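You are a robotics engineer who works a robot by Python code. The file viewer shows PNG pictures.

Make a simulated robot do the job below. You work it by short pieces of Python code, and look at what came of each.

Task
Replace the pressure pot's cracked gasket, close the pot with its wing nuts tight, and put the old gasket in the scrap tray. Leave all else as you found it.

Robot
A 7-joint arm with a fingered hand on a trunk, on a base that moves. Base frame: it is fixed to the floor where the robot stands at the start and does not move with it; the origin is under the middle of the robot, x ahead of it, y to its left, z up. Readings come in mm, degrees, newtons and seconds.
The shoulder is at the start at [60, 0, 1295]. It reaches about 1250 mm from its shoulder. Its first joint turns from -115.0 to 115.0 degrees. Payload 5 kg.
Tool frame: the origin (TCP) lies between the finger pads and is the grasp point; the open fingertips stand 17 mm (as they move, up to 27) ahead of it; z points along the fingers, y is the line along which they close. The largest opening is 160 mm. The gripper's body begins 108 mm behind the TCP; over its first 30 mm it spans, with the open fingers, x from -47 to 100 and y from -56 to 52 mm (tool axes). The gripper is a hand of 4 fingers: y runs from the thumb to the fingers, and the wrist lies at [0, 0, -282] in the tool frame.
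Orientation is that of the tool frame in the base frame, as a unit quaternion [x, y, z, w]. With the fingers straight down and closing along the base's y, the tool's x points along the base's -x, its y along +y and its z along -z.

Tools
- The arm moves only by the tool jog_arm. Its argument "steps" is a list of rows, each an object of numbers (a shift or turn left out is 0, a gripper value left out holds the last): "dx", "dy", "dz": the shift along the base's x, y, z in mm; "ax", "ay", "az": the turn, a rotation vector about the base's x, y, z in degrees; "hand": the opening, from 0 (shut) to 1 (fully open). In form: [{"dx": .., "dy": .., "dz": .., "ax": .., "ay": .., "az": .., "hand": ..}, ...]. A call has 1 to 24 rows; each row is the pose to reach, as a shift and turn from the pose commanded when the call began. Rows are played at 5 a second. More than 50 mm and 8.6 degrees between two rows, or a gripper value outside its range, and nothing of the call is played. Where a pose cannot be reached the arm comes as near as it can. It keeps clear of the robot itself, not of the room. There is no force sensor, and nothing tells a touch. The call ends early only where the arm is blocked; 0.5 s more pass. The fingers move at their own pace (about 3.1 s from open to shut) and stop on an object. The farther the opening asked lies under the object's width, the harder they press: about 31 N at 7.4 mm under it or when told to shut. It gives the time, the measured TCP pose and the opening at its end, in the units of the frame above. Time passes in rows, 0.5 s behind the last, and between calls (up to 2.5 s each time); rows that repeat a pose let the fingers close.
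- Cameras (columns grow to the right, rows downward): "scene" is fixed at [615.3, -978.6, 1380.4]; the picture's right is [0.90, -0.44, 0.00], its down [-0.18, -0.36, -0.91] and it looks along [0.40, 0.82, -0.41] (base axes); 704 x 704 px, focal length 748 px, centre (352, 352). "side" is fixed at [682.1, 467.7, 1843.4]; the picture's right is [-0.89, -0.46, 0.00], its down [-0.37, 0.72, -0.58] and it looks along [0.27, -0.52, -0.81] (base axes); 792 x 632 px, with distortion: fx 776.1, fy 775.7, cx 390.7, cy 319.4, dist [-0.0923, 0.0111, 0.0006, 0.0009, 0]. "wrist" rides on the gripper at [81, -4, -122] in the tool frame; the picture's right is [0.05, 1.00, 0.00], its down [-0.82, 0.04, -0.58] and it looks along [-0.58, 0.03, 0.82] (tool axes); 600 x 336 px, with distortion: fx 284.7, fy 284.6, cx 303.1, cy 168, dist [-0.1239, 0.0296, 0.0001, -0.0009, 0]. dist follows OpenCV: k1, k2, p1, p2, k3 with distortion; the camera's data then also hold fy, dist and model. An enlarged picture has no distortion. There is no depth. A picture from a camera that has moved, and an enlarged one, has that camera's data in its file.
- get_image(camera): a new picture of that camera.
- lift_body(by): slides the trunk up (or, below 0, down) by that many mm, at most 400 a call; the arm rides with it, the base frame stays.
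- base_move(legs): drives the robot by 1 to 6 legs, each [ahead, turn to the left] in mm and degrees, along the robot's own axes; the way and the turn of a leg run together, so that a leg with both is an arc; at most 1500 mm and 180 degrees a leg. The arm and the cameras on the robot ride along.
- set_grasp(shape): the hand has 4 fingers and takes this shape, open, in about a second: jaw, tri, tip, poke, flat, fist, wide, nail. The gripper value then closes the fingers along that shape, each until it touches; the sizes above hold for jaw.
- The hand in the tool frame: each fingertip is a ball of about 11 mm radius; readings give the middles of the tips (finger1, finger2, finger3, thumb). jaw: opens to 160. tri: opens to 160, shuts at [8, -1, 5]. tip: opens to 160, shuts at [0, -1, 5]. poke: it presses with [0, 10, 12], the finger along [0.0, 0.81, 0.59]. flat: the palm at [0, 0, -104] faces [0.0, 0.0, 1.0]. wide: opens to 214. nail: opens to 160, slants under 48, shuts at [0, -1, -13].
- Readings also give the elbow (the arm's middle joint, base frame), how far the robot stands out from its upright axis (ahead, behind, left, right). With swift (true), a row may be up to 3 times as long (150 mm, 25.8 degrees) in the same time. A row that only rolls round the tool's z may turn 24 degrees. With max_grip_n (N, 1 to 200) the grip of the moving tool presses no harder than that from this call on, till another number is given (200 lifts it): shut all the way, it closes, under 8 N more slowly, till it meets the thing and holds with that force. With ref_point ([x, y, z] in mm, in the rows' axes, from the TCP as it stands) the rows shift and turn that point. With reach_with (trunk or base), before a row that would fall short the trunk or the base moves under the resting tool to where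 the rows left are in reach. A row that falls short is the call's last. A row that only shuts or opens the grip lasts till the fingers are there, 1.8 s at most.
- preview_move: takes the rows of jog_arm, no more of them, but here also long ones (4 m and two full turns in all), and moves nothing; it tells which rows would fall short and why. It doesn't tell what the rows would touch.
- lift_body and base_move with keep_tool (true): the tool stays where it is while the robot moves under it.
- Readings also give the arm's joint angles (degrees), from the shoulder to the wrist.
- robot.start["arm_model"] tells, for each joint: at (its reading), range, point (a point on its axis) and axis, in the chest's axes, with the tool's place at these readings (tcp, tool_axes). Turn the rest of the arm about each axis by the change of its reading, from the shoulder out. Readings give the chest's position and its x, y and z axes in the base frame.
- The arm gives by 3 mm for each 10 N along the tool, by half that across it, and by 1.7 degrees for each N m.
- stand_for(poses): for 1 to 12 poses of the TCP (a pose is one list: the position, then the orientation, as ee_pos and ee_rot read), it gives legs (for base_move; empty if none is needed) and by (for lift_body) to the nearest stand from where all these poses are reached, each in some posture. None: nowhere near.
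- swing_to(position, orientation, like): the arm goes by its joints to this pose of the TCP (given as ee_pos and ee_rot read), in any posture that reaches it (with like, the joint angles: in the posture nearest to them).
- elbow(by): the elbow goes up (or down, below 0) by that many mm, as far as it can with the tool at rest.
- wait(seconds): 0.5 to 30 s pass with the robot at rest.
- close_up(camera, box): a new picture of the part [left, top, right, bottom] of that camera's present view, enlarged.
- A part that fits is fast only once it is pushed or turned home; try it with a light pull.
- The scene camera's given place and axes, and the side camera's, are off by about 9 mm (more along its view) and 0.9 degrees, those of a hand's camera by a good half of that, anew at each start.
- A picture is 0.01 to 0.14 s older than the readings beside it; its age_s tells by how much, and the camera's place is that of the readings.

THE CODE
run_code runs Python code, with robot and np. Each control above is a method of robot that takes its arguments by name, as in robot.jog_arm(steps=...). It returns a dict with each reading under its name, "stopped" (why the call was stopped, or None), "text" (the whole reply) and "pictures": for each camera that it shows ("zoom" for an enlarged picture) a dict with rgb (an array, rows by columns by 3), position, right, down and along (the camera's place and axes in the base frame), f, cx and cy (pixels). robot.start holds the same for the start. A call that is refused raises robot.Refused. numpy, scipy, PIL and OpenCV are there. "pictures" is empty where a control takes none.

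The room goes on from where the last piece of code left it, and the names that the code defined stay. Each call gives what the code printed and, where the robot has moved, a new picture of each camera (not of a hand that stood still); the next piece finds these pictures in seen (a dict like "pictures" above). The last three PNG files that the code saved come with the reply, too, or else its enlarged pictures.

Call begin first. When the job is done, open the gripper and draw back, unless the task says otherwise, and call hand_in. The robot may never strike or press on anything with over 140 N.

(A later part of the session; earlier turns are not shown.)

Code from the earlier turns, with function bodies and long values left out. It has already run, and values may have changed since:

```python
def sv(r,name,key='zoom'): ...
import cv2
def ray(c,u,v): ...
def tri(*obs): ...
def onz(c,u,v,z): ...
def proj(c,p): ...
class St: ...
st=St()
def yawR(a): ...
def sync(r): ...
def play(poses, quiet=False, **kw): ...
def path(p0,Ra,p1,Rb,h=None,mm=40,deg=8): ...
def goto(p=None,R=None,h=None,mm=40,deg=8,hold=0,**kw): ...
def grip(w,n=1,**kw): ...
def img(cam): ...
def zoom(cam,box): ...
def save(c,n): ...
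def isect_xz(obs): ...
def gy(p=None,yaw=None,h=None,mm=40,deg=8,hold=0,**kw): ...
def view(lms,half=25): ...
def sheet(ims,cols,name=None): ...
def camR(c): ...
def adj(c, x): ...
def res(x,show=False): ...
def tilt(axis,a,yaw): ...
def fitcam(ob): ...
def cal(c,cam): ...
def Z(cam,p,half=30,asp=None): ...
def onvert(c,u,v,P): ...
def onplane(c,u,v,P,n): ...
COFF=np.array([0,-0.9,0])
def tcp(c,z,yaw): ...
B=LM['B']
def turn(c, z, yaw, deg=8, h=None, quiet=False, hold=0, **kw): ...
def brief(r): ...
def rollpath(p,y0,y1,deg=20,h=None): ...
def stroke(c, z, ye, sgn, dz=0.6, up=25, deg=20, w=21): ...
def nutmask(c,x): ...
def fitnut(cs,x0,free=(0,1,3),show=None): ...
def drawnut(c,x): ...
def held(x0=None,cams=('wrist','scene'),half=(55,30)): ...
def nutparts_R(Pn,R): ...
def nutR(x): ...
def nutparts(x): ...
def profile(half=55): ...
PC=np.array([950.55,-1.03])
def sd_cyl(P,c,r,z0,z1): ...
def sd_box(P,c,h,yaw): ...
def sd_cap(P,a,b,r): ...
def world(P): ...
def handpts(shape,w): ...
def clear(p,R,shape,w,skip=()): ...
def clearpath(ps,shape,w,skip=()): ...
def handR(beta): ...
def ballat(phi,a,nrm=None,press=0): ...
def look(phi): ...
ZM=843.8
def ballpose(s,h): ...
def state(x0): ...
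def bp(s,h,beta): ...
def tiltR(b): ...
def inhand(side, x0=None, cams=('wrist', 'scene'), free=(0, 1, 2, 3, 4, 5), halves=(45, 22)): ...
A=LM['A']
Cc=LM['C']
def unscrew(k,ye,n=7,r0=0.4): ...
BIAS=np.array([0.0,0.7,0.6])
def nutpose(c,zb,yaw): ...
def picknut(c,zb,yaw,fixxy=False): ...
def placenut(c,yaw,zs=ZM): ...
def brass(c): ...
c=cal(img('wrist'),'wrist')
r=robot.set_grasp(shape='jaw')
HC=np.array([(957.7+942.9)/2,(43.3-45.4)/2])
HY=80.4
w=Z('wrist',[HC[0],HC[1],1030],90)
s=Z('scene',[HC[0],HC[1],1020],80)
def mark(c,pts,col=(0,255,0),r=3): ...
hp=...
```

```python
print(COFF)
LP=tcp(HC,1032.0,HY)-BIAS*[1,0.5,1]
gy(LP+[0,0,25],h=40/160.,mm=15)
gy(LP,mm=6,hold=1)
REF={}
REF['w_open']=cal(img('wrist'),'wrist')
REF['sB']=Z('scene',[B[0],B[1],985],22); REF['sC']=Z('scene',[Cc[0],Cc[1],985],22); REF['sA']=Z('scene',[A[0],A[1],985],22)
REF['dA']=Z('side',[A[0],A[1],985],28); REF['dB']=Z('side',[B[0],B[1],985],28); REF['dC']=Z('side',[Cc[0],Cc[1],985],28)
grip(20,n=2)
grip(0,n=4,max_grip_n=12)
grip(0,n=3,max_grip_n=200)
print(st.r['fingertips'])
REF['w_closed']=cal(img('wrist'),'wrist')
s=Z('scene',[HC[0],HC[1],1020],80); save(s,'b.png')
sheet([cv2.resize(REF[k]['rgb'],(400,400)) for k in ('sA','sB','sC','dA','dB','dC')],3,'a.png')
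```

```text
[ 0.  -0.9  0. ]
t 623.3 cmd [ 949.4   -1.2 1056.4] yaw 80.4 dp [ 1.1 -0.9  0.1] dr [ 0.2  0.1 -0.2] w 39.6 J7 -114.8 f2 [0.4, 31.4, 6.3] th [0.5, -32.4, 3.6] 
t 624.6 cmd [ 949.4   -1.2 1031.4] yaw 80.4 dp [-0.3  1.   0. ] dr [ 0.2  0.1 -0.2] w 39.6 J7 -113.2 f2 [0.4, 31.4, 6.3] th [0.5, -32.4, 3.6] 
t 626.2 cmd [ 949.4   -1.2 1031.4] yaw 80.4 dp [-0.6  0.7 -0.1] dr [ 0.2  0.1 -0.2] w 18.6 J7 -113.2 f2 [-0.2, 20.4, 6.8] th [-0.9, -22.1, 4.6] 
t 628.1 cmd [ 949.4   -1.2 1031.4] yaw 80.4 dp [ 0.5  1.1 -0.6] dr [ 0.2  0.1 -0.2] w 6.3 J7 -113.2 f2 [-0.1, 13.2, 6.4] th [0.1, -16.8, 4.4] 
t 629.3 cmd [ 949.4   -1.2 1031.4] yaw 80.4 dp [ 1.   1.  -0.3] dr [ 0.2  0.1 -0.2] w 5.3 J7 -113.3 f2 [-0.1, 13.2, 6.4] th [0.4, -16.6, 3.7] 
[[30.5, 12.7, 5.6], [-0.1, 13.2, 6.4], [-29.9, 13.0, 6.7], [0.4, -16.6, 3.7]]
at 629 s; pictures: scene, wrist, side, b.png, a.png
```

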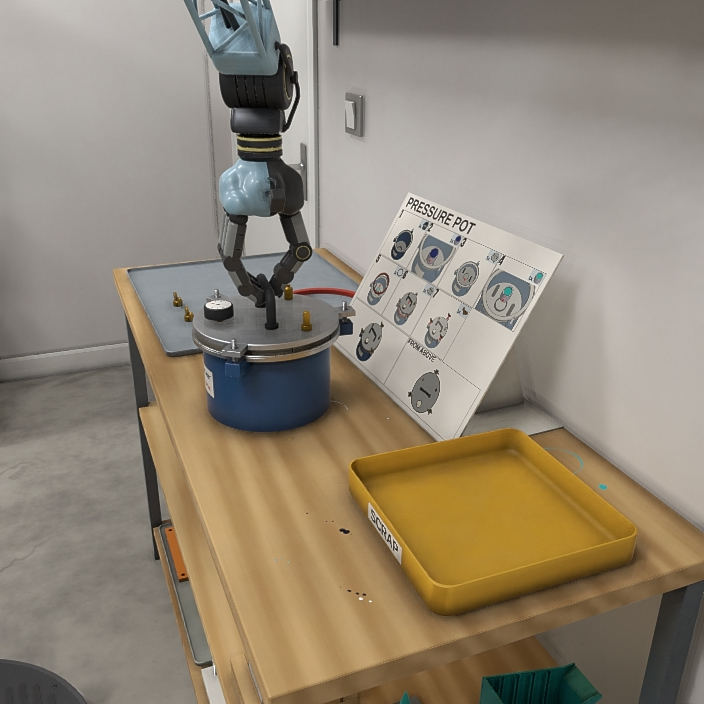

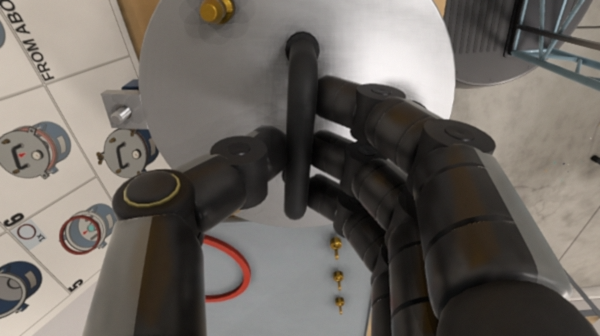

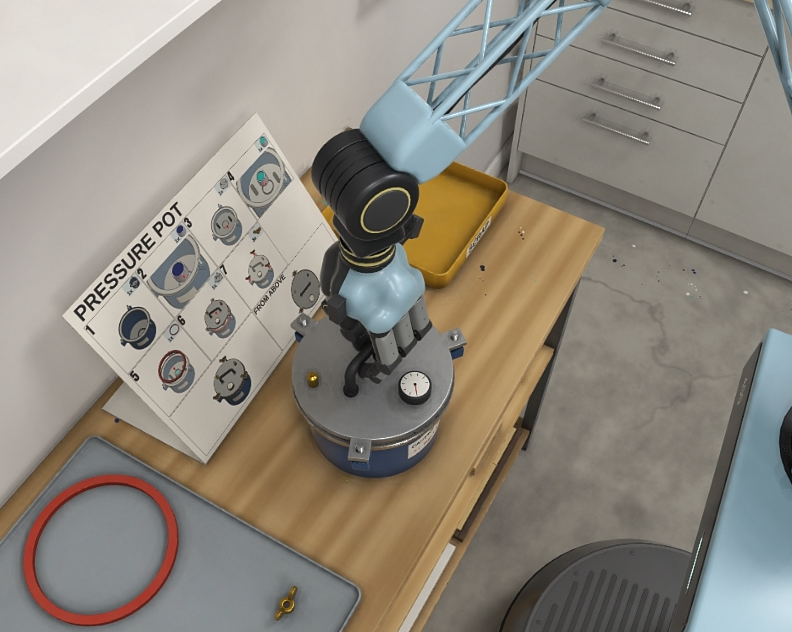

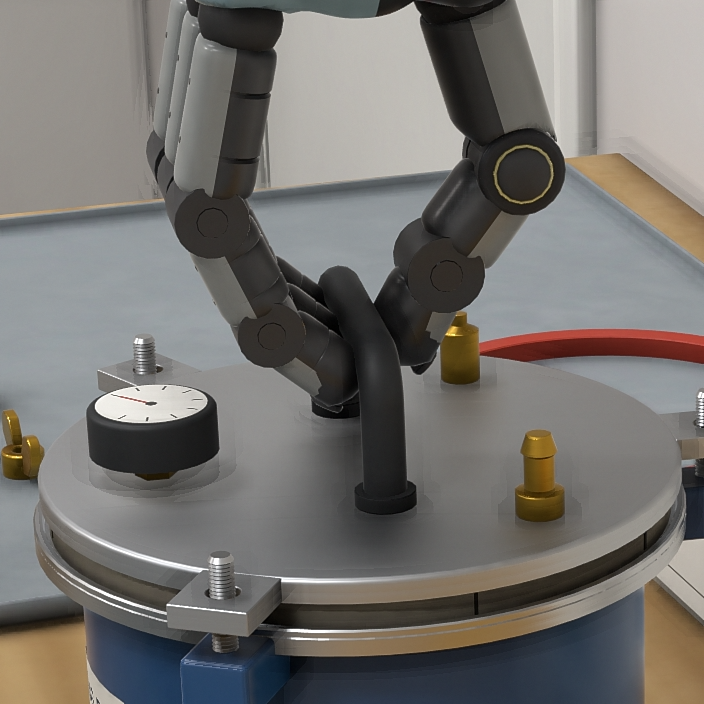

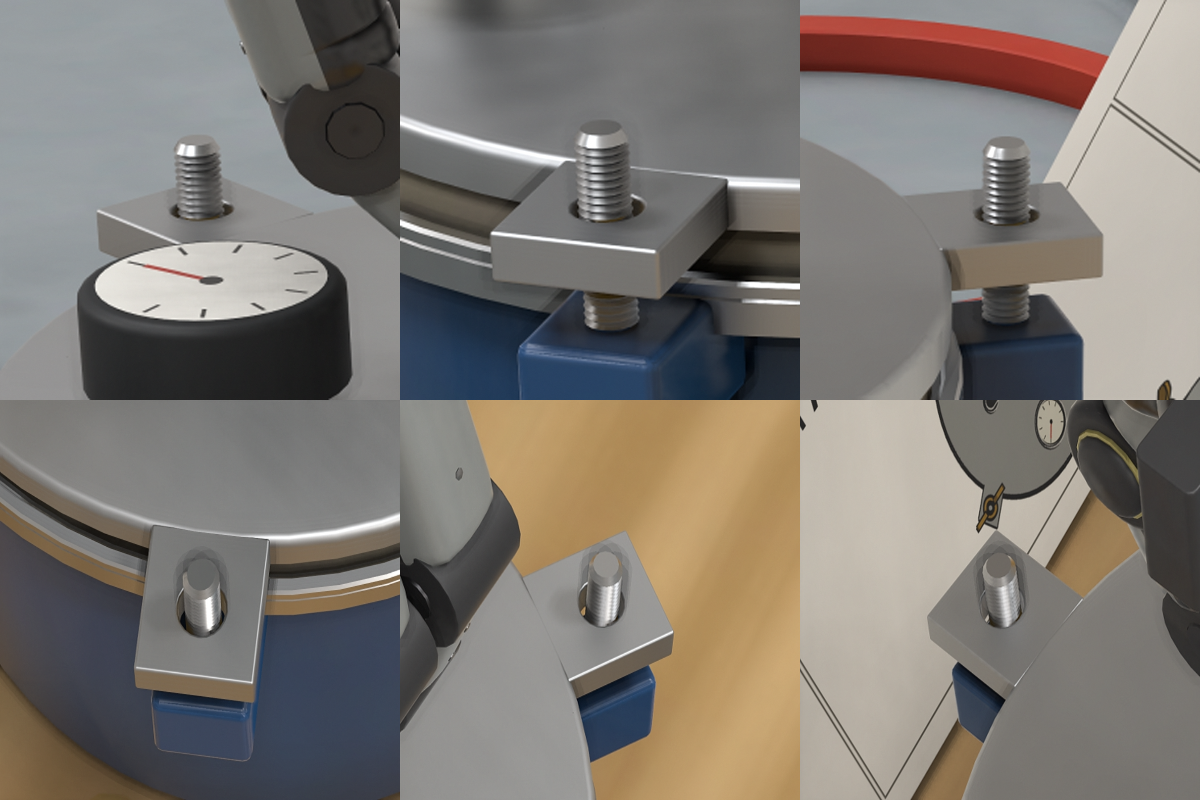

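```python
def lugs(name='a.png',z=987):
    cs=[Z('scene',[q[0],q[1],z],22) for q in (A,B,Cc)]+[Z('side',[q[0],q[1],z],28) for q in (A,B,Cc)]
    sheet([cv2.resize(c['rgb'],(400,400)) for c in cs],3,name); return cs
gy(LP+[0,0,4],mm=2,hold=1)
gy(LP+[0,0,9],mm=2,hold=1)
cs=lugs()
s=Z('scene',[HC[0],HC[1],1020],80); save(s,'b.png')
```

```text
t 630.1 cmd [ 949.4   -1.2 1035.4] yaw 80.4 dp [ 0.9  0.6 -0.4] dr [ 0.1  0.1 -0.2] w 4.9 J7 -113.1 f2 [-0.1, 13.2, 6.4] th [0.4, -16.6, 3.7] 
t 632.0 cmd [ 949.4   -1.2 1040.4] yaw 80.4 dp [ 0.5  1.1 -0.6] dr [ 0.1  0.2 -0.2] w 4.9 J7 -113.5 f2 [-0.1, 13.2, 6.4] th [0.4, -16.6, 3.7]
at 632 s; pictures: scene, wrist, side, a.png, b.png
```

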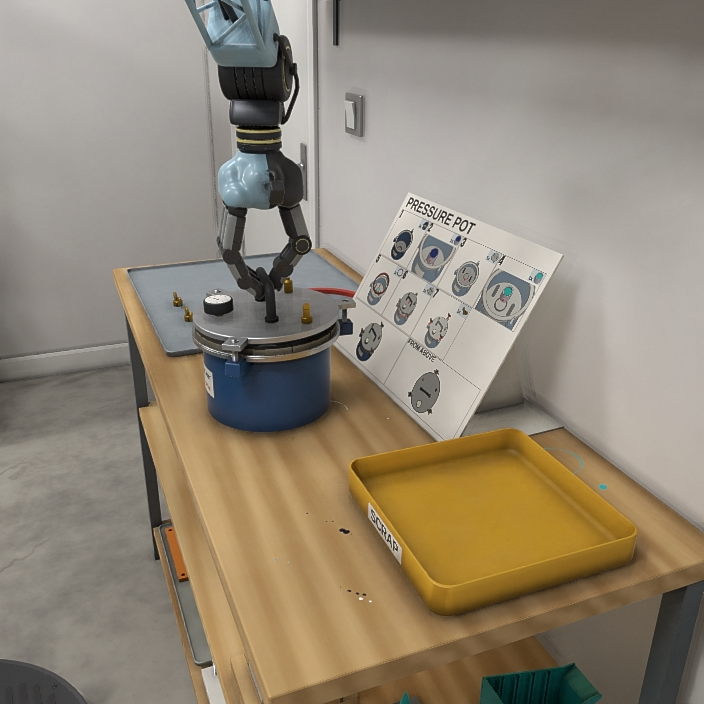

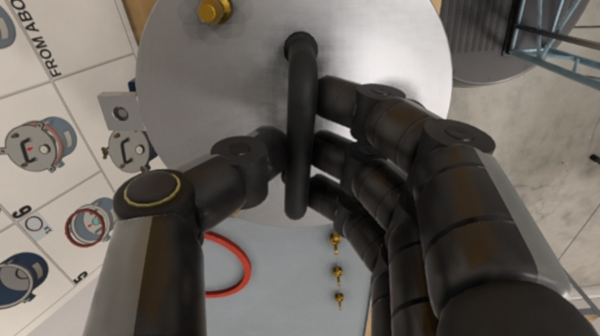

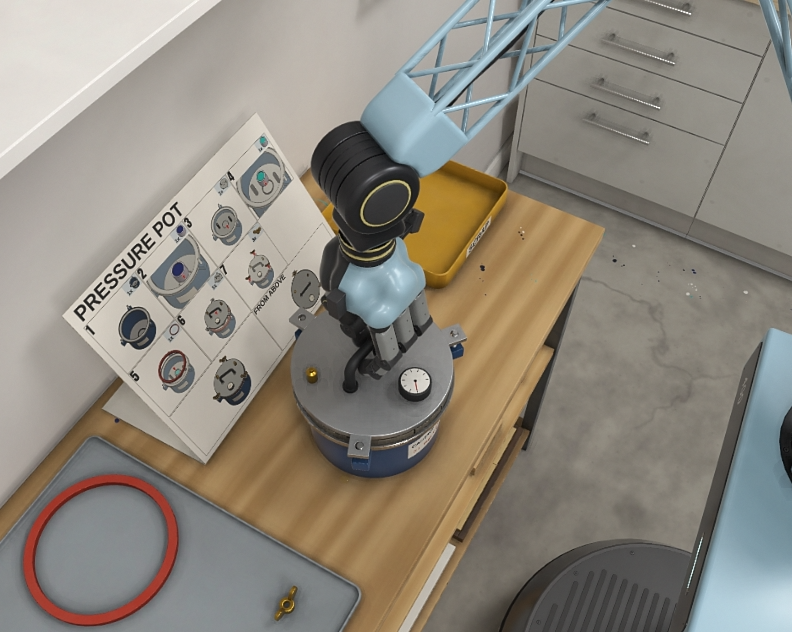

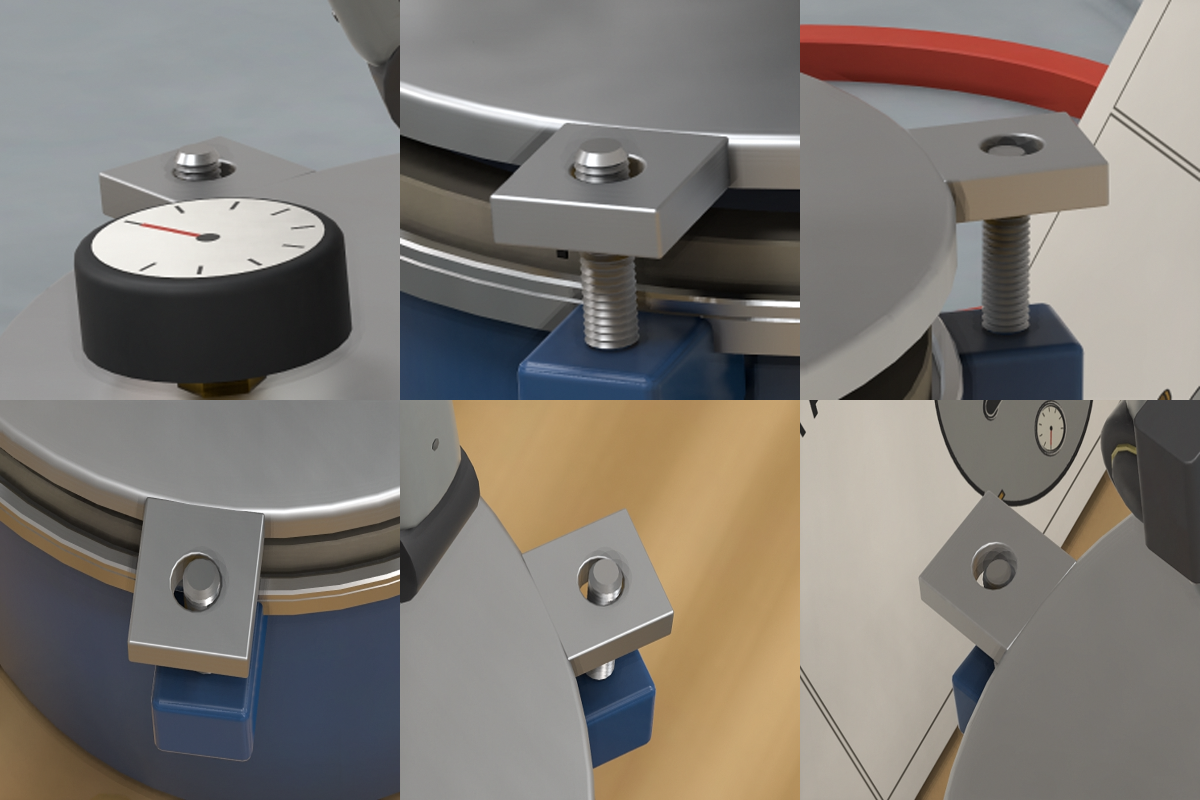

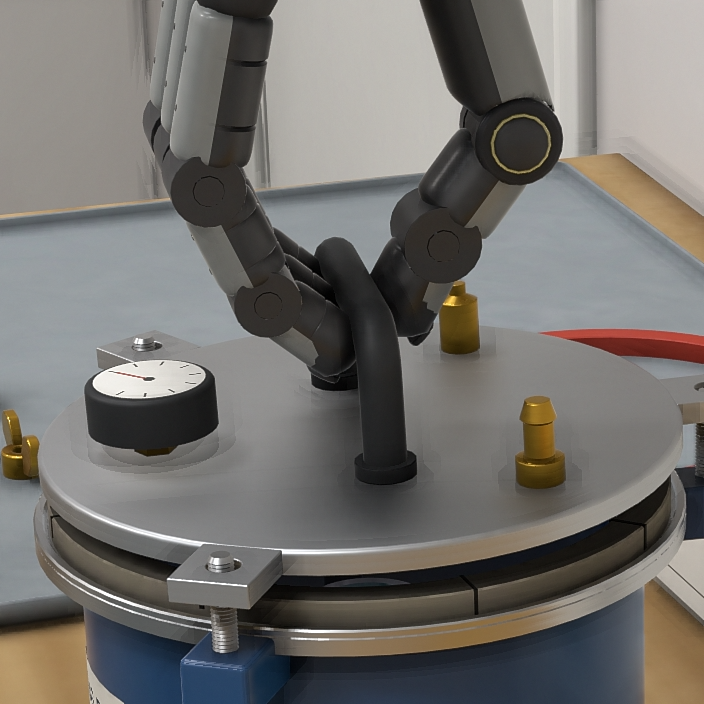

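```python
gy(LP+[0,0,16],mm=2,hold=1)
REF['l16']=lugs('a.png',992); REF['w16']=cal(img('wrist'),'wrist')
gy(LP+[0,0,26],mm=2,hold=1)
REF['l26']=lugs('c.png',997); REF['w26']=cal(img('wrist'),'wrist')
s=Z('scene',[HC[0],HC[1],1020],80); save(s,'b.png')
```

```text
t 633.1 cmd [ 949.4   -1.2 1047.4] yaw 80.4 dp [ 1.3 -0.9  0.6] dr [ 0.1  0.1 -0.2] w 5.1 J7 -114.0 f2 [-0.1, 13.2, 6.4] th [0.4, -16.6, 3.7] 
t 634.8 cmd [ 949.4   -1.2 1057.4] yaw 80.4 dp [1.7 0.7 0.5] dr [ 0.1  0.1 -0.2] w 5.5 J7 -114.8 f2 [-0.1, 13.2, 6.4] th [0.4, -16.6, 3.7]
at 635 s; pictures: scene, wrist, side, a.png, c.png, b.png
```

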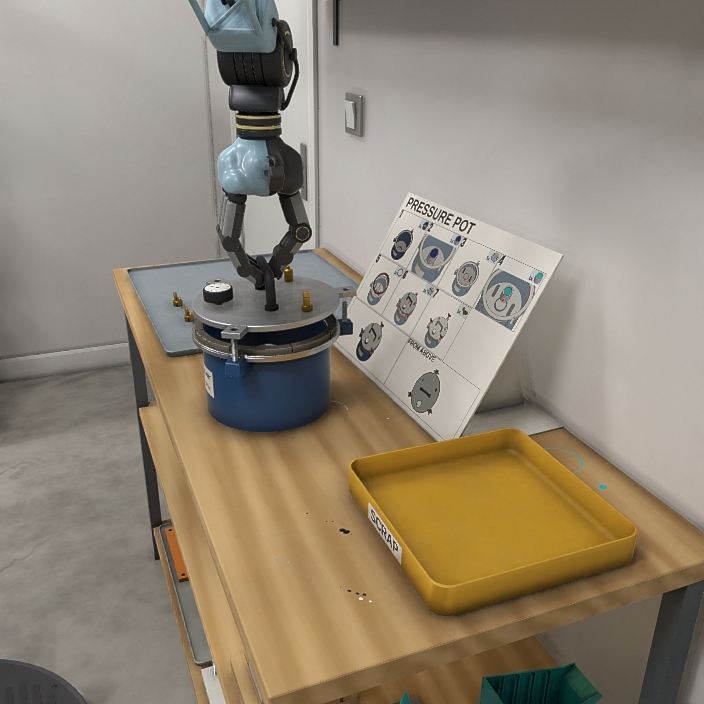

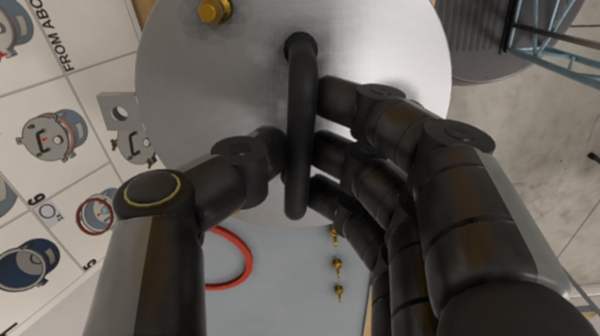

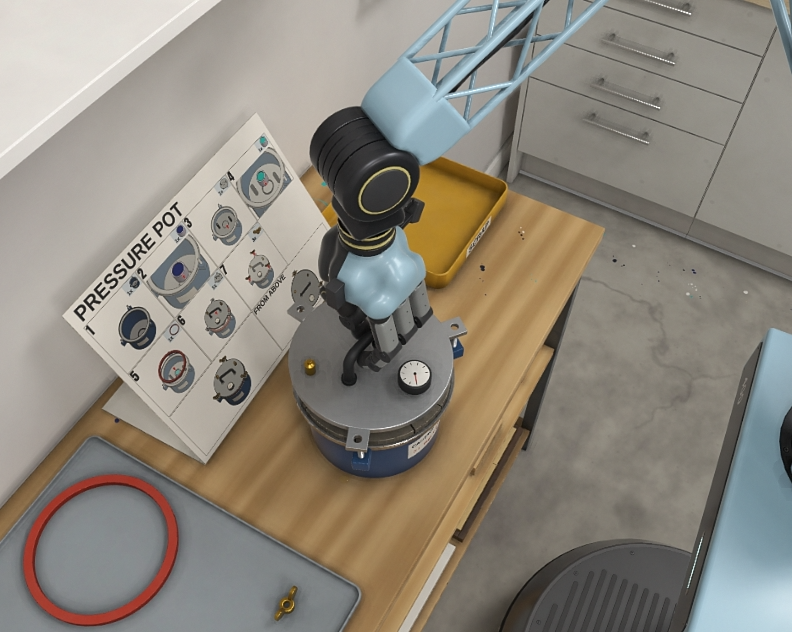

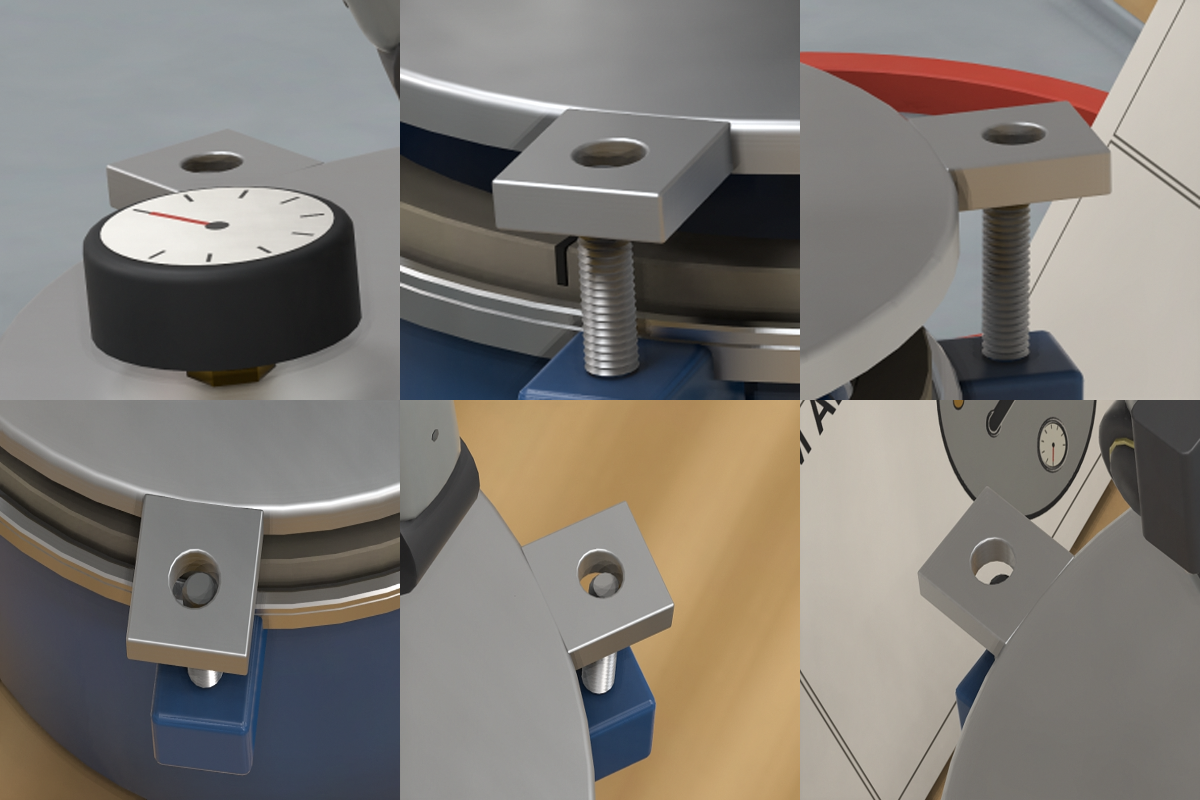

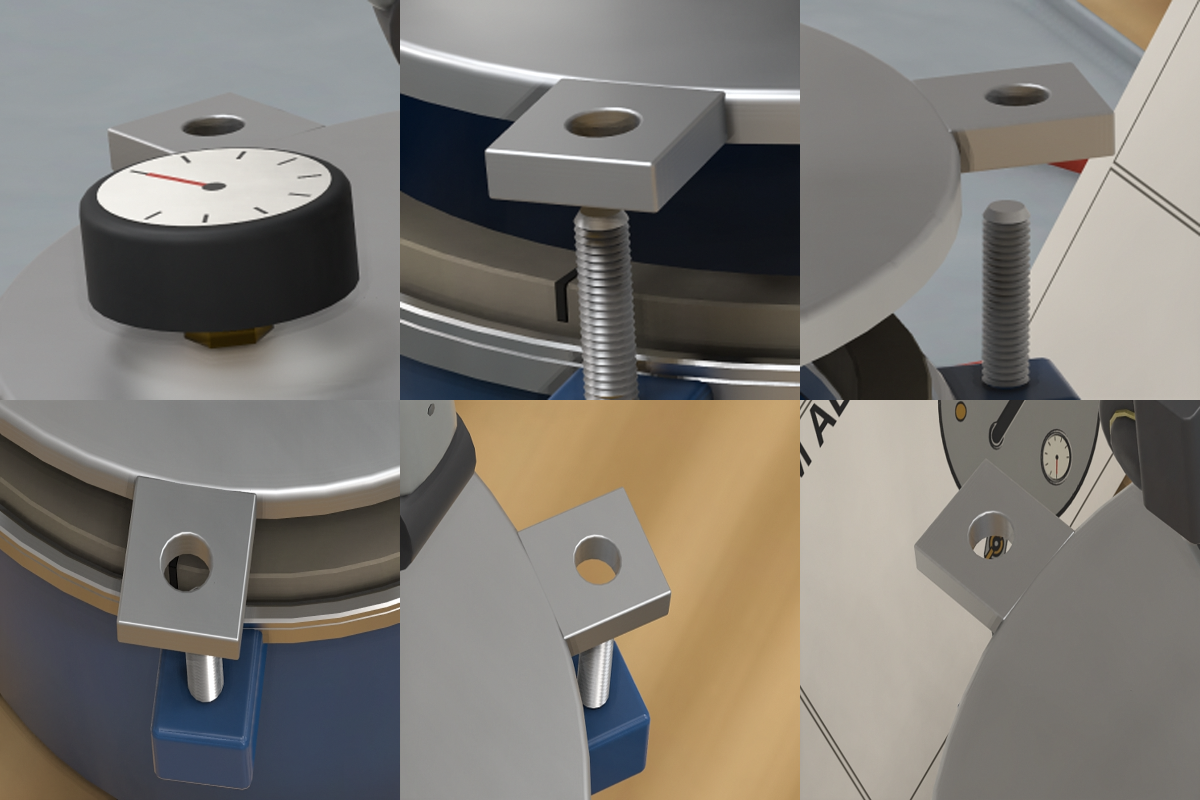

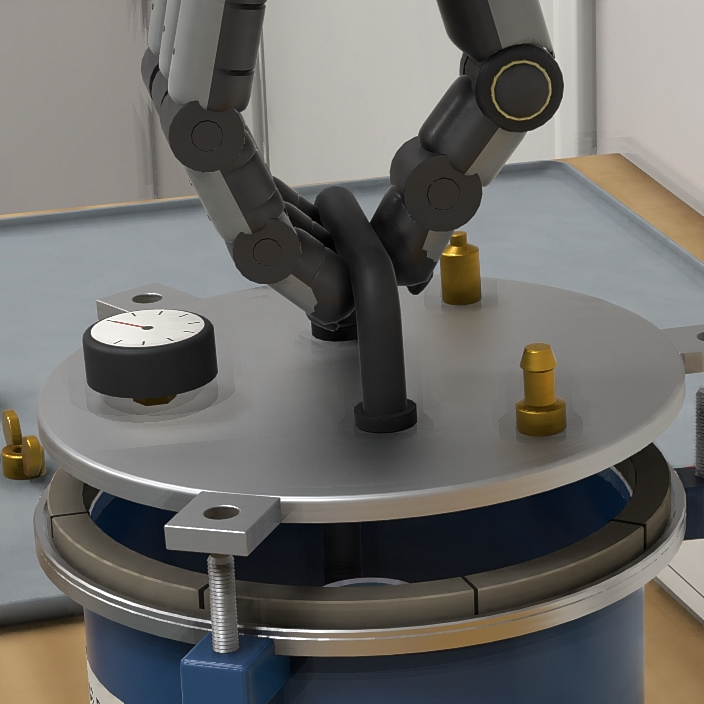

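```python
gy(LP+[0,0,55],mm=5,hold=1)
s=Z('scene',[HC[0],HC[1],1000],80); save(s,'b.png')
s=Z('side',[HC[0],HC[1],990],100); save(s,'a.png')
print(st.r['elbow'])
```

```text
t 636.4 cmd [ 949.4   -1.2 1086.4] yaw 80.4 dp [0.5 0.7 0.7] dr [ 0.1  0.1 -0.2] w 5.5 J7 -116.5 f2 [-0.1, 13.2, 6.4] th [0.4, -16.6, 3.7] 
[681.9, -302.5, 1597.1]
at 636 s; pictures: scene, wrist, side, b.png, a.png
```

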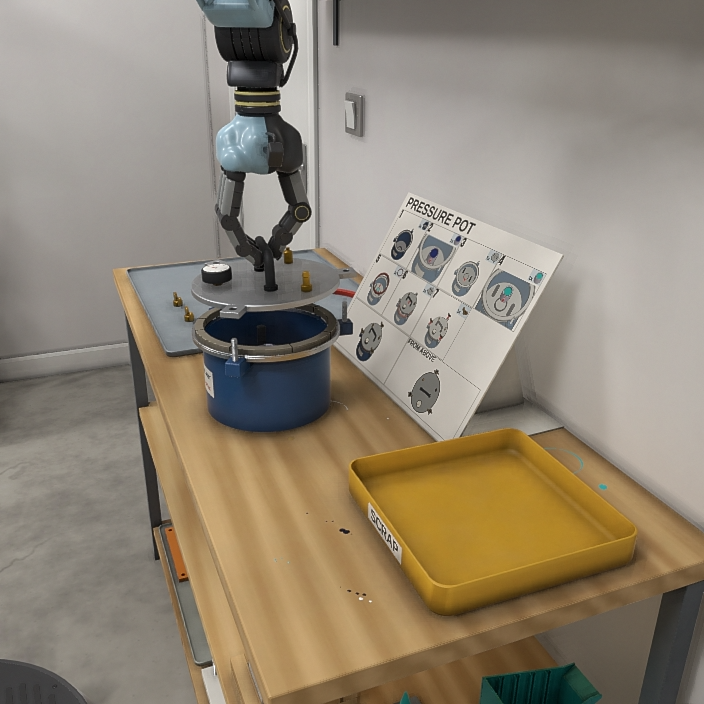

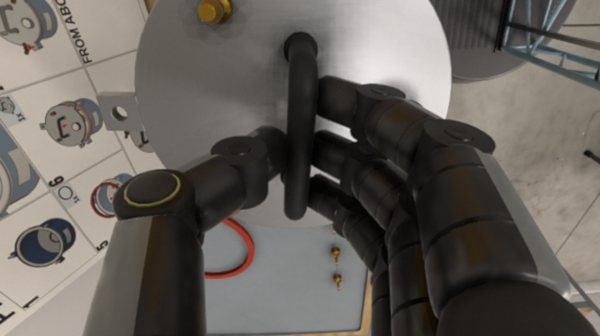

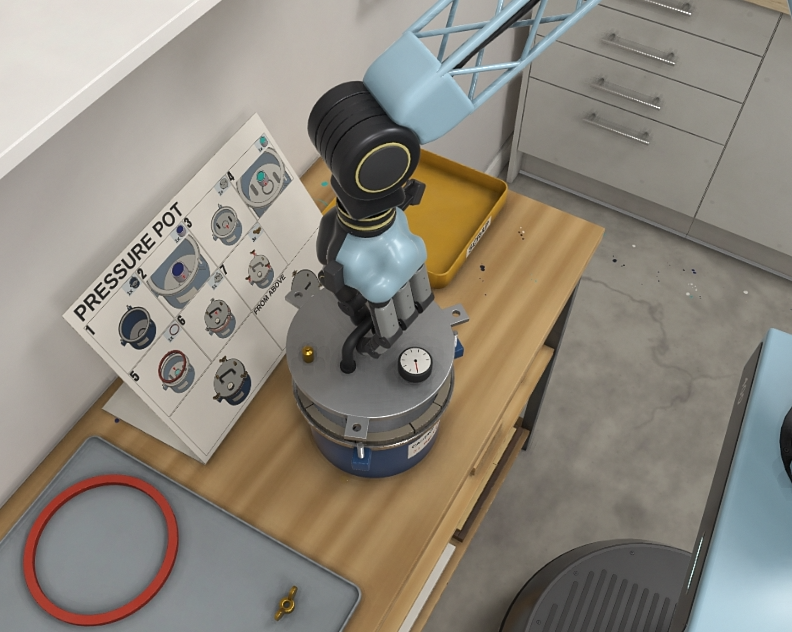

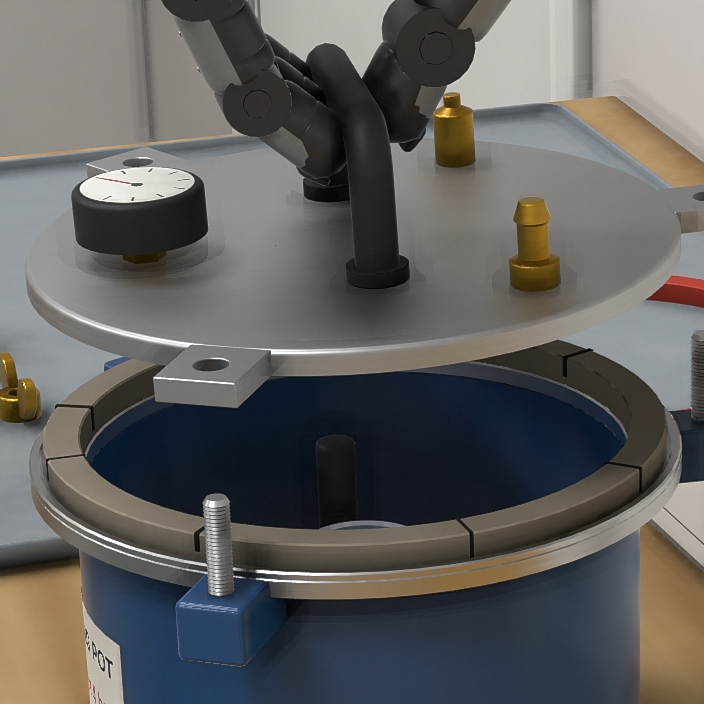

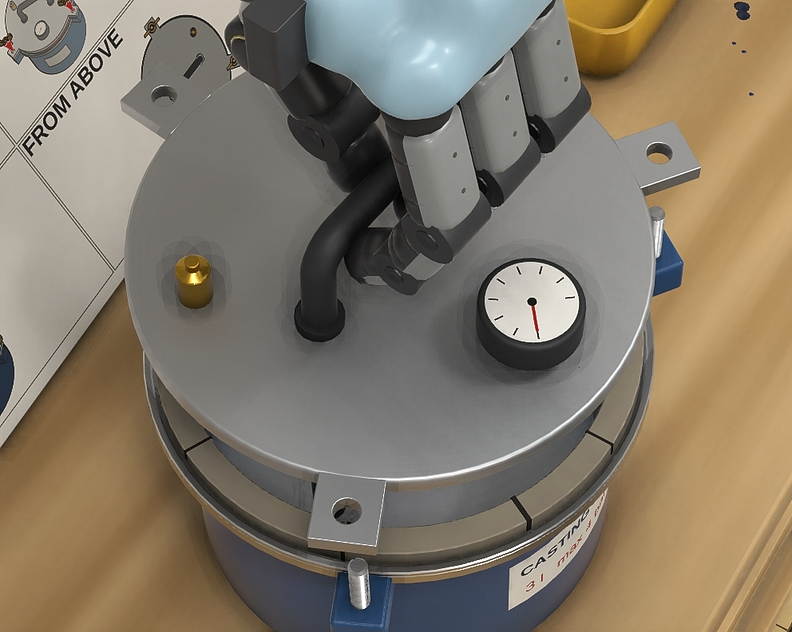

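```python
LM2=np.array([1080.,583.,LP[2]-(977-ZM)])
d=LM2-st.p
print(robot.preview_move(steps=[dict(dx=30,dy=300,dz=-10),dict(dx=d[0],dy=d[1],dz=d[2]+60),dict(dx=d[0],dy=d[1],dz=d[2])])['text'])
gy([955,30,1086],mm=8,quiet=True)
gy([985,300,1075],mm=20)
gy([LM2[0],LM2[1],LM2[2]+60],mm=20,hold=1)
s=Z('scene',LM2+[0,0,-20],110); save(s,'b.png')
```

```text
every row is in reach
fingertips at the last pose, as now bent (base frame): [[1062.0, 556.0, 892.0], [1067.0, 586.0, 892.0], [1073.0, 615.0, 892.0], [1096.0, 581.0, 894.0]]
t 641.0 cmd [ 985.  300. 1075.] yaw 80.4 dp [2.3 0.8 1.2] dr [ 0.2  0.1 -0.2] w 5.5 J7 -95.8 f2 [-0.1, 13.2, 6.4] th [0.4, -16.6, 3.7] 
t 645.6 cmd [1080.   583.   958.2] yaw 80.4 dp [-0.3  2.5  0.1] dr [ 0.3  0.1 -0.1] w 5.4 J7 -102.2 f2 [0.4, 12.2, 6.9] th [0.4, -16.6, 3.7]
at 646 s; pictures: scene, wrist, side, b.png
```

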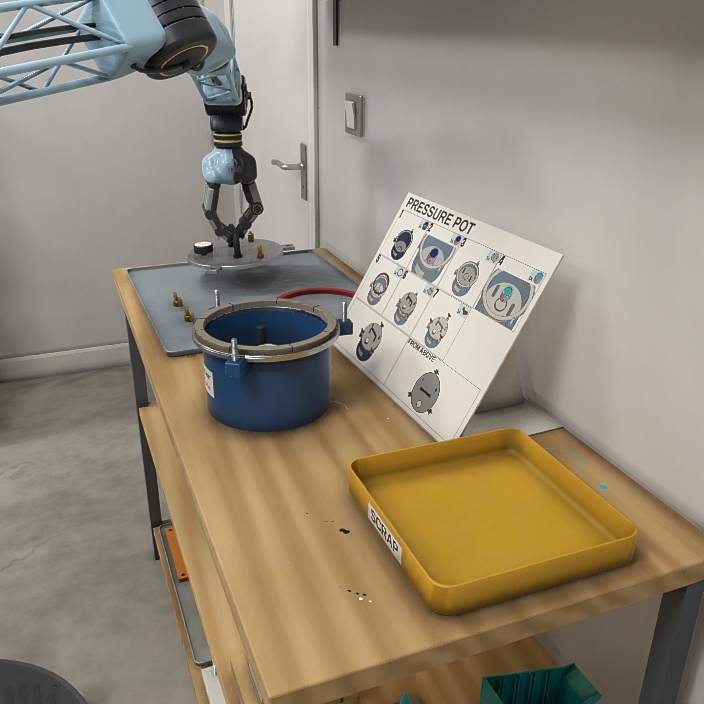

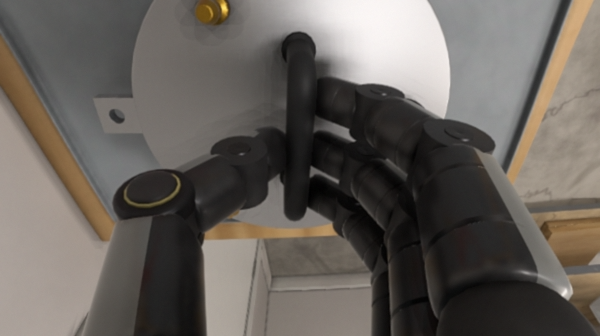

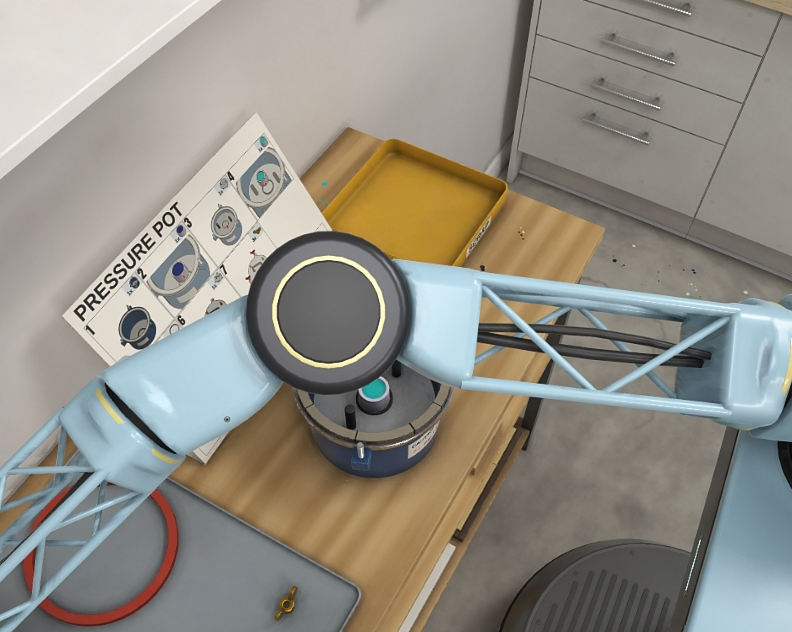

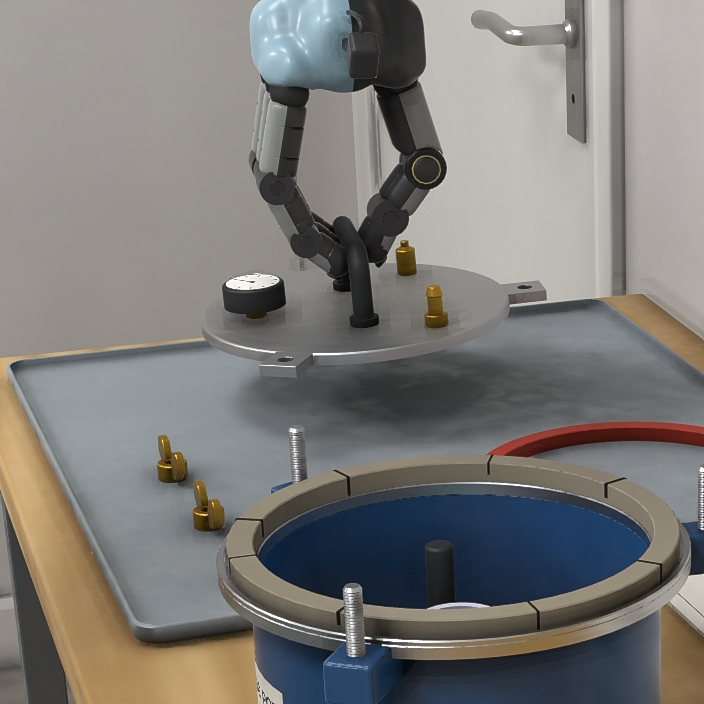

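```python
gy(LM2+[0,0,15],mm=8,quiet=True)
s1=Z('scene',LM2+[0,0,-35],70)
gy(LM2+[0,0,4],mm=1.5,hold=1)
s2=Z('scene',LM2+[0,0,-35],70)
gy(LM2+[0,0,0],mm=1,hold=1)
s3=Z('scene',LM2+[0,0,-35],70)
sheet([cv2.resize(s['rgb'],(600,600)) for s in (s1,s2,s3)],3,'b.png')
```

```text
t 649.2 cmd [1080.   583.   902.2] yaw 80.4 dp [0.5 1.3 1. ] dr [ 0.3  0.1 -0.1] w 5.4 J7 -102.3 f2 [0.4, 12.2, 6.9] th [0.4, -16.6, 3.7] 
t 650.4 cmd [1080.   583.   898.2] yaw 80.4 dp [0.4 0.7 0. ] dr [ 0.3  0.1 -0.1] w 5.5 J7 -102.4 f2 [0.4, 12.2, 6.9] th [0.4, -16.6, 3.7]
at 650 s; pictures: scene, wrist, side, b.png
```

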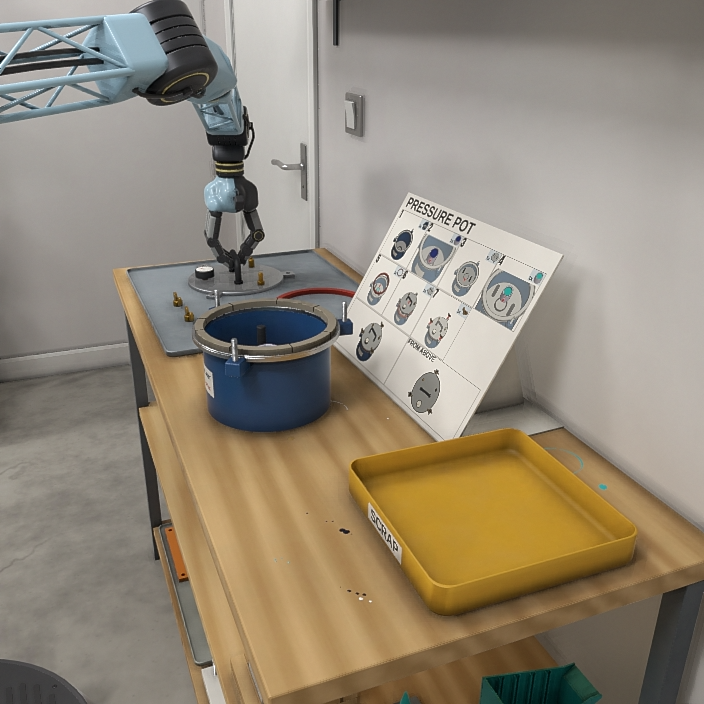

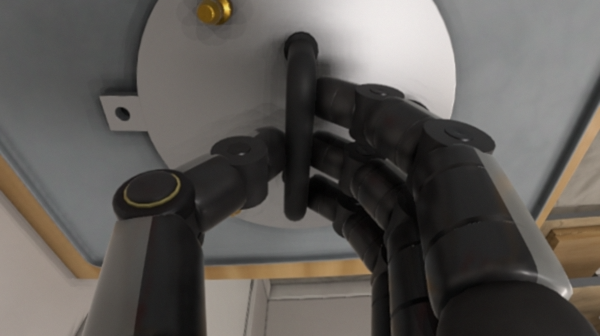

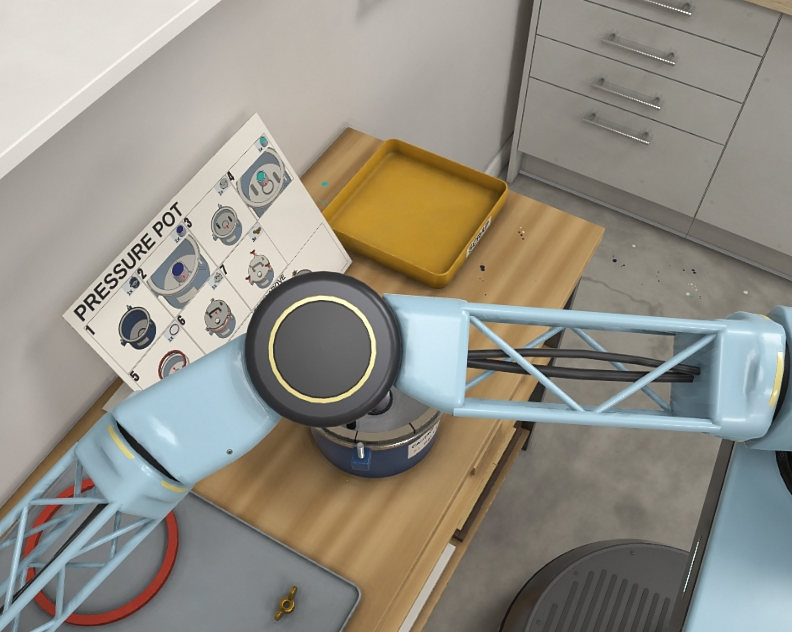

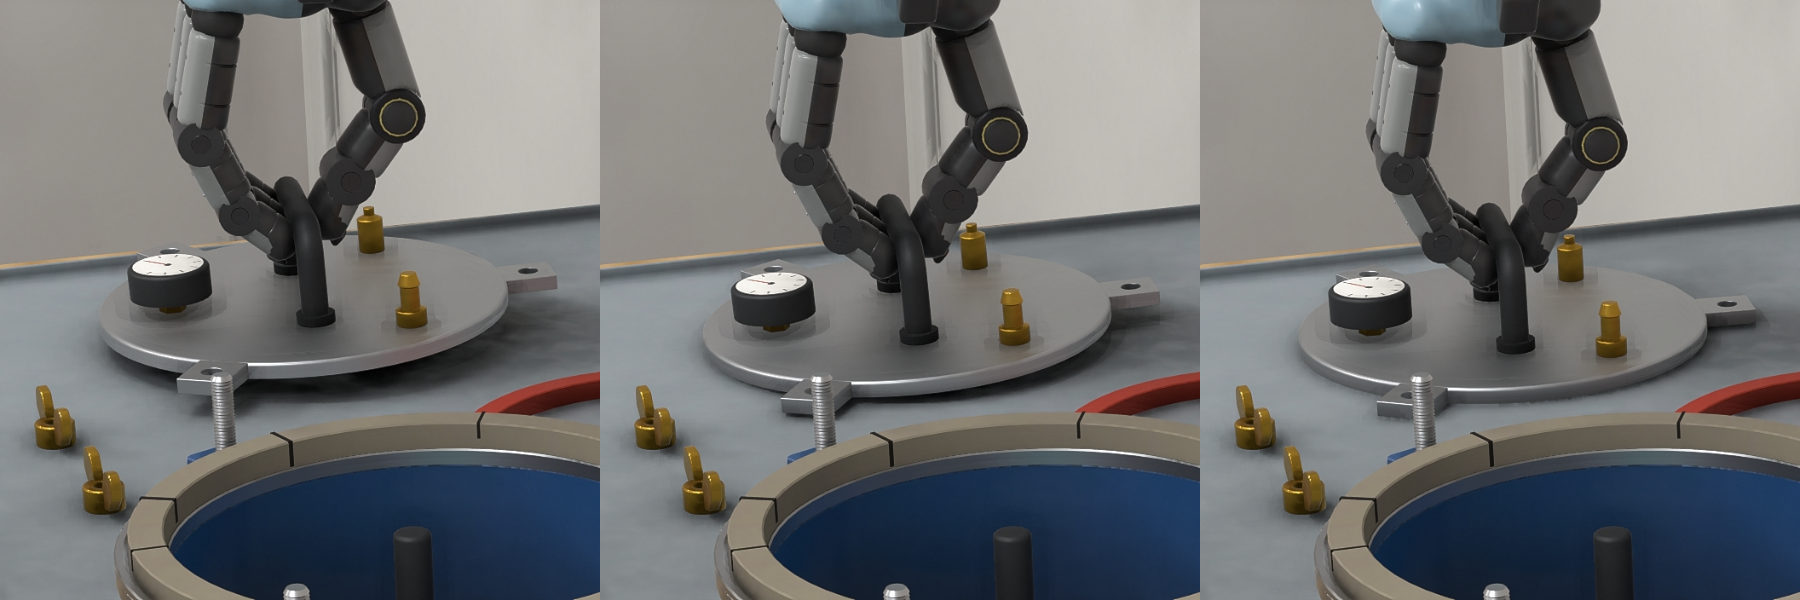

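```python
gy(LM2+[0,0,-1],mm=1,hold=1,quiet=True)
grip(14,n=2,quiet=True); grip(40,n=3)
REF['w_mat_open']=cal(img('wrist'),'wrist')
gy(LM2+[0,0,30],mm=8,quiet=True)
gy([1050,560,1060],mm=30,quiet=True)
gy([985,150,1085],45,mm=35,quiet=True)
gy([940,0,1100],0,h=1.0,mm=35,hold=3)
w=cal(img('wrist'),'wrist'); WP0=w
s=Z('side',[PC[0],PC[1],970],95); save(s,'a.png')
s=Z('scene',[PC[0],PC[1],970],85); save(s,'b.png')
```

```text
t 653.9 cmd [1080.   583.   897.2] yaw 80.4 dp [0.9 0.1 0.3] dr [ 0.3  0.1 -0.1] w 40.3 J7 -102.4 f2 [-0.5, 30.2, 5.8] th [0.1, -32.8, 3.6] 
t 662.2 cmd [ 940.    0. 1100.] yaw 0 dp [ 0.1 -0.8  0.8] dr [-0.1 -0.2 -0.2] w 160.1 J7 -49.6 f2 [0.0, 89.9, 6.6] th [0.2, -92.7, 4.0]
at 662 s; pictures: scene, wrist, side, a.png, b.png
```

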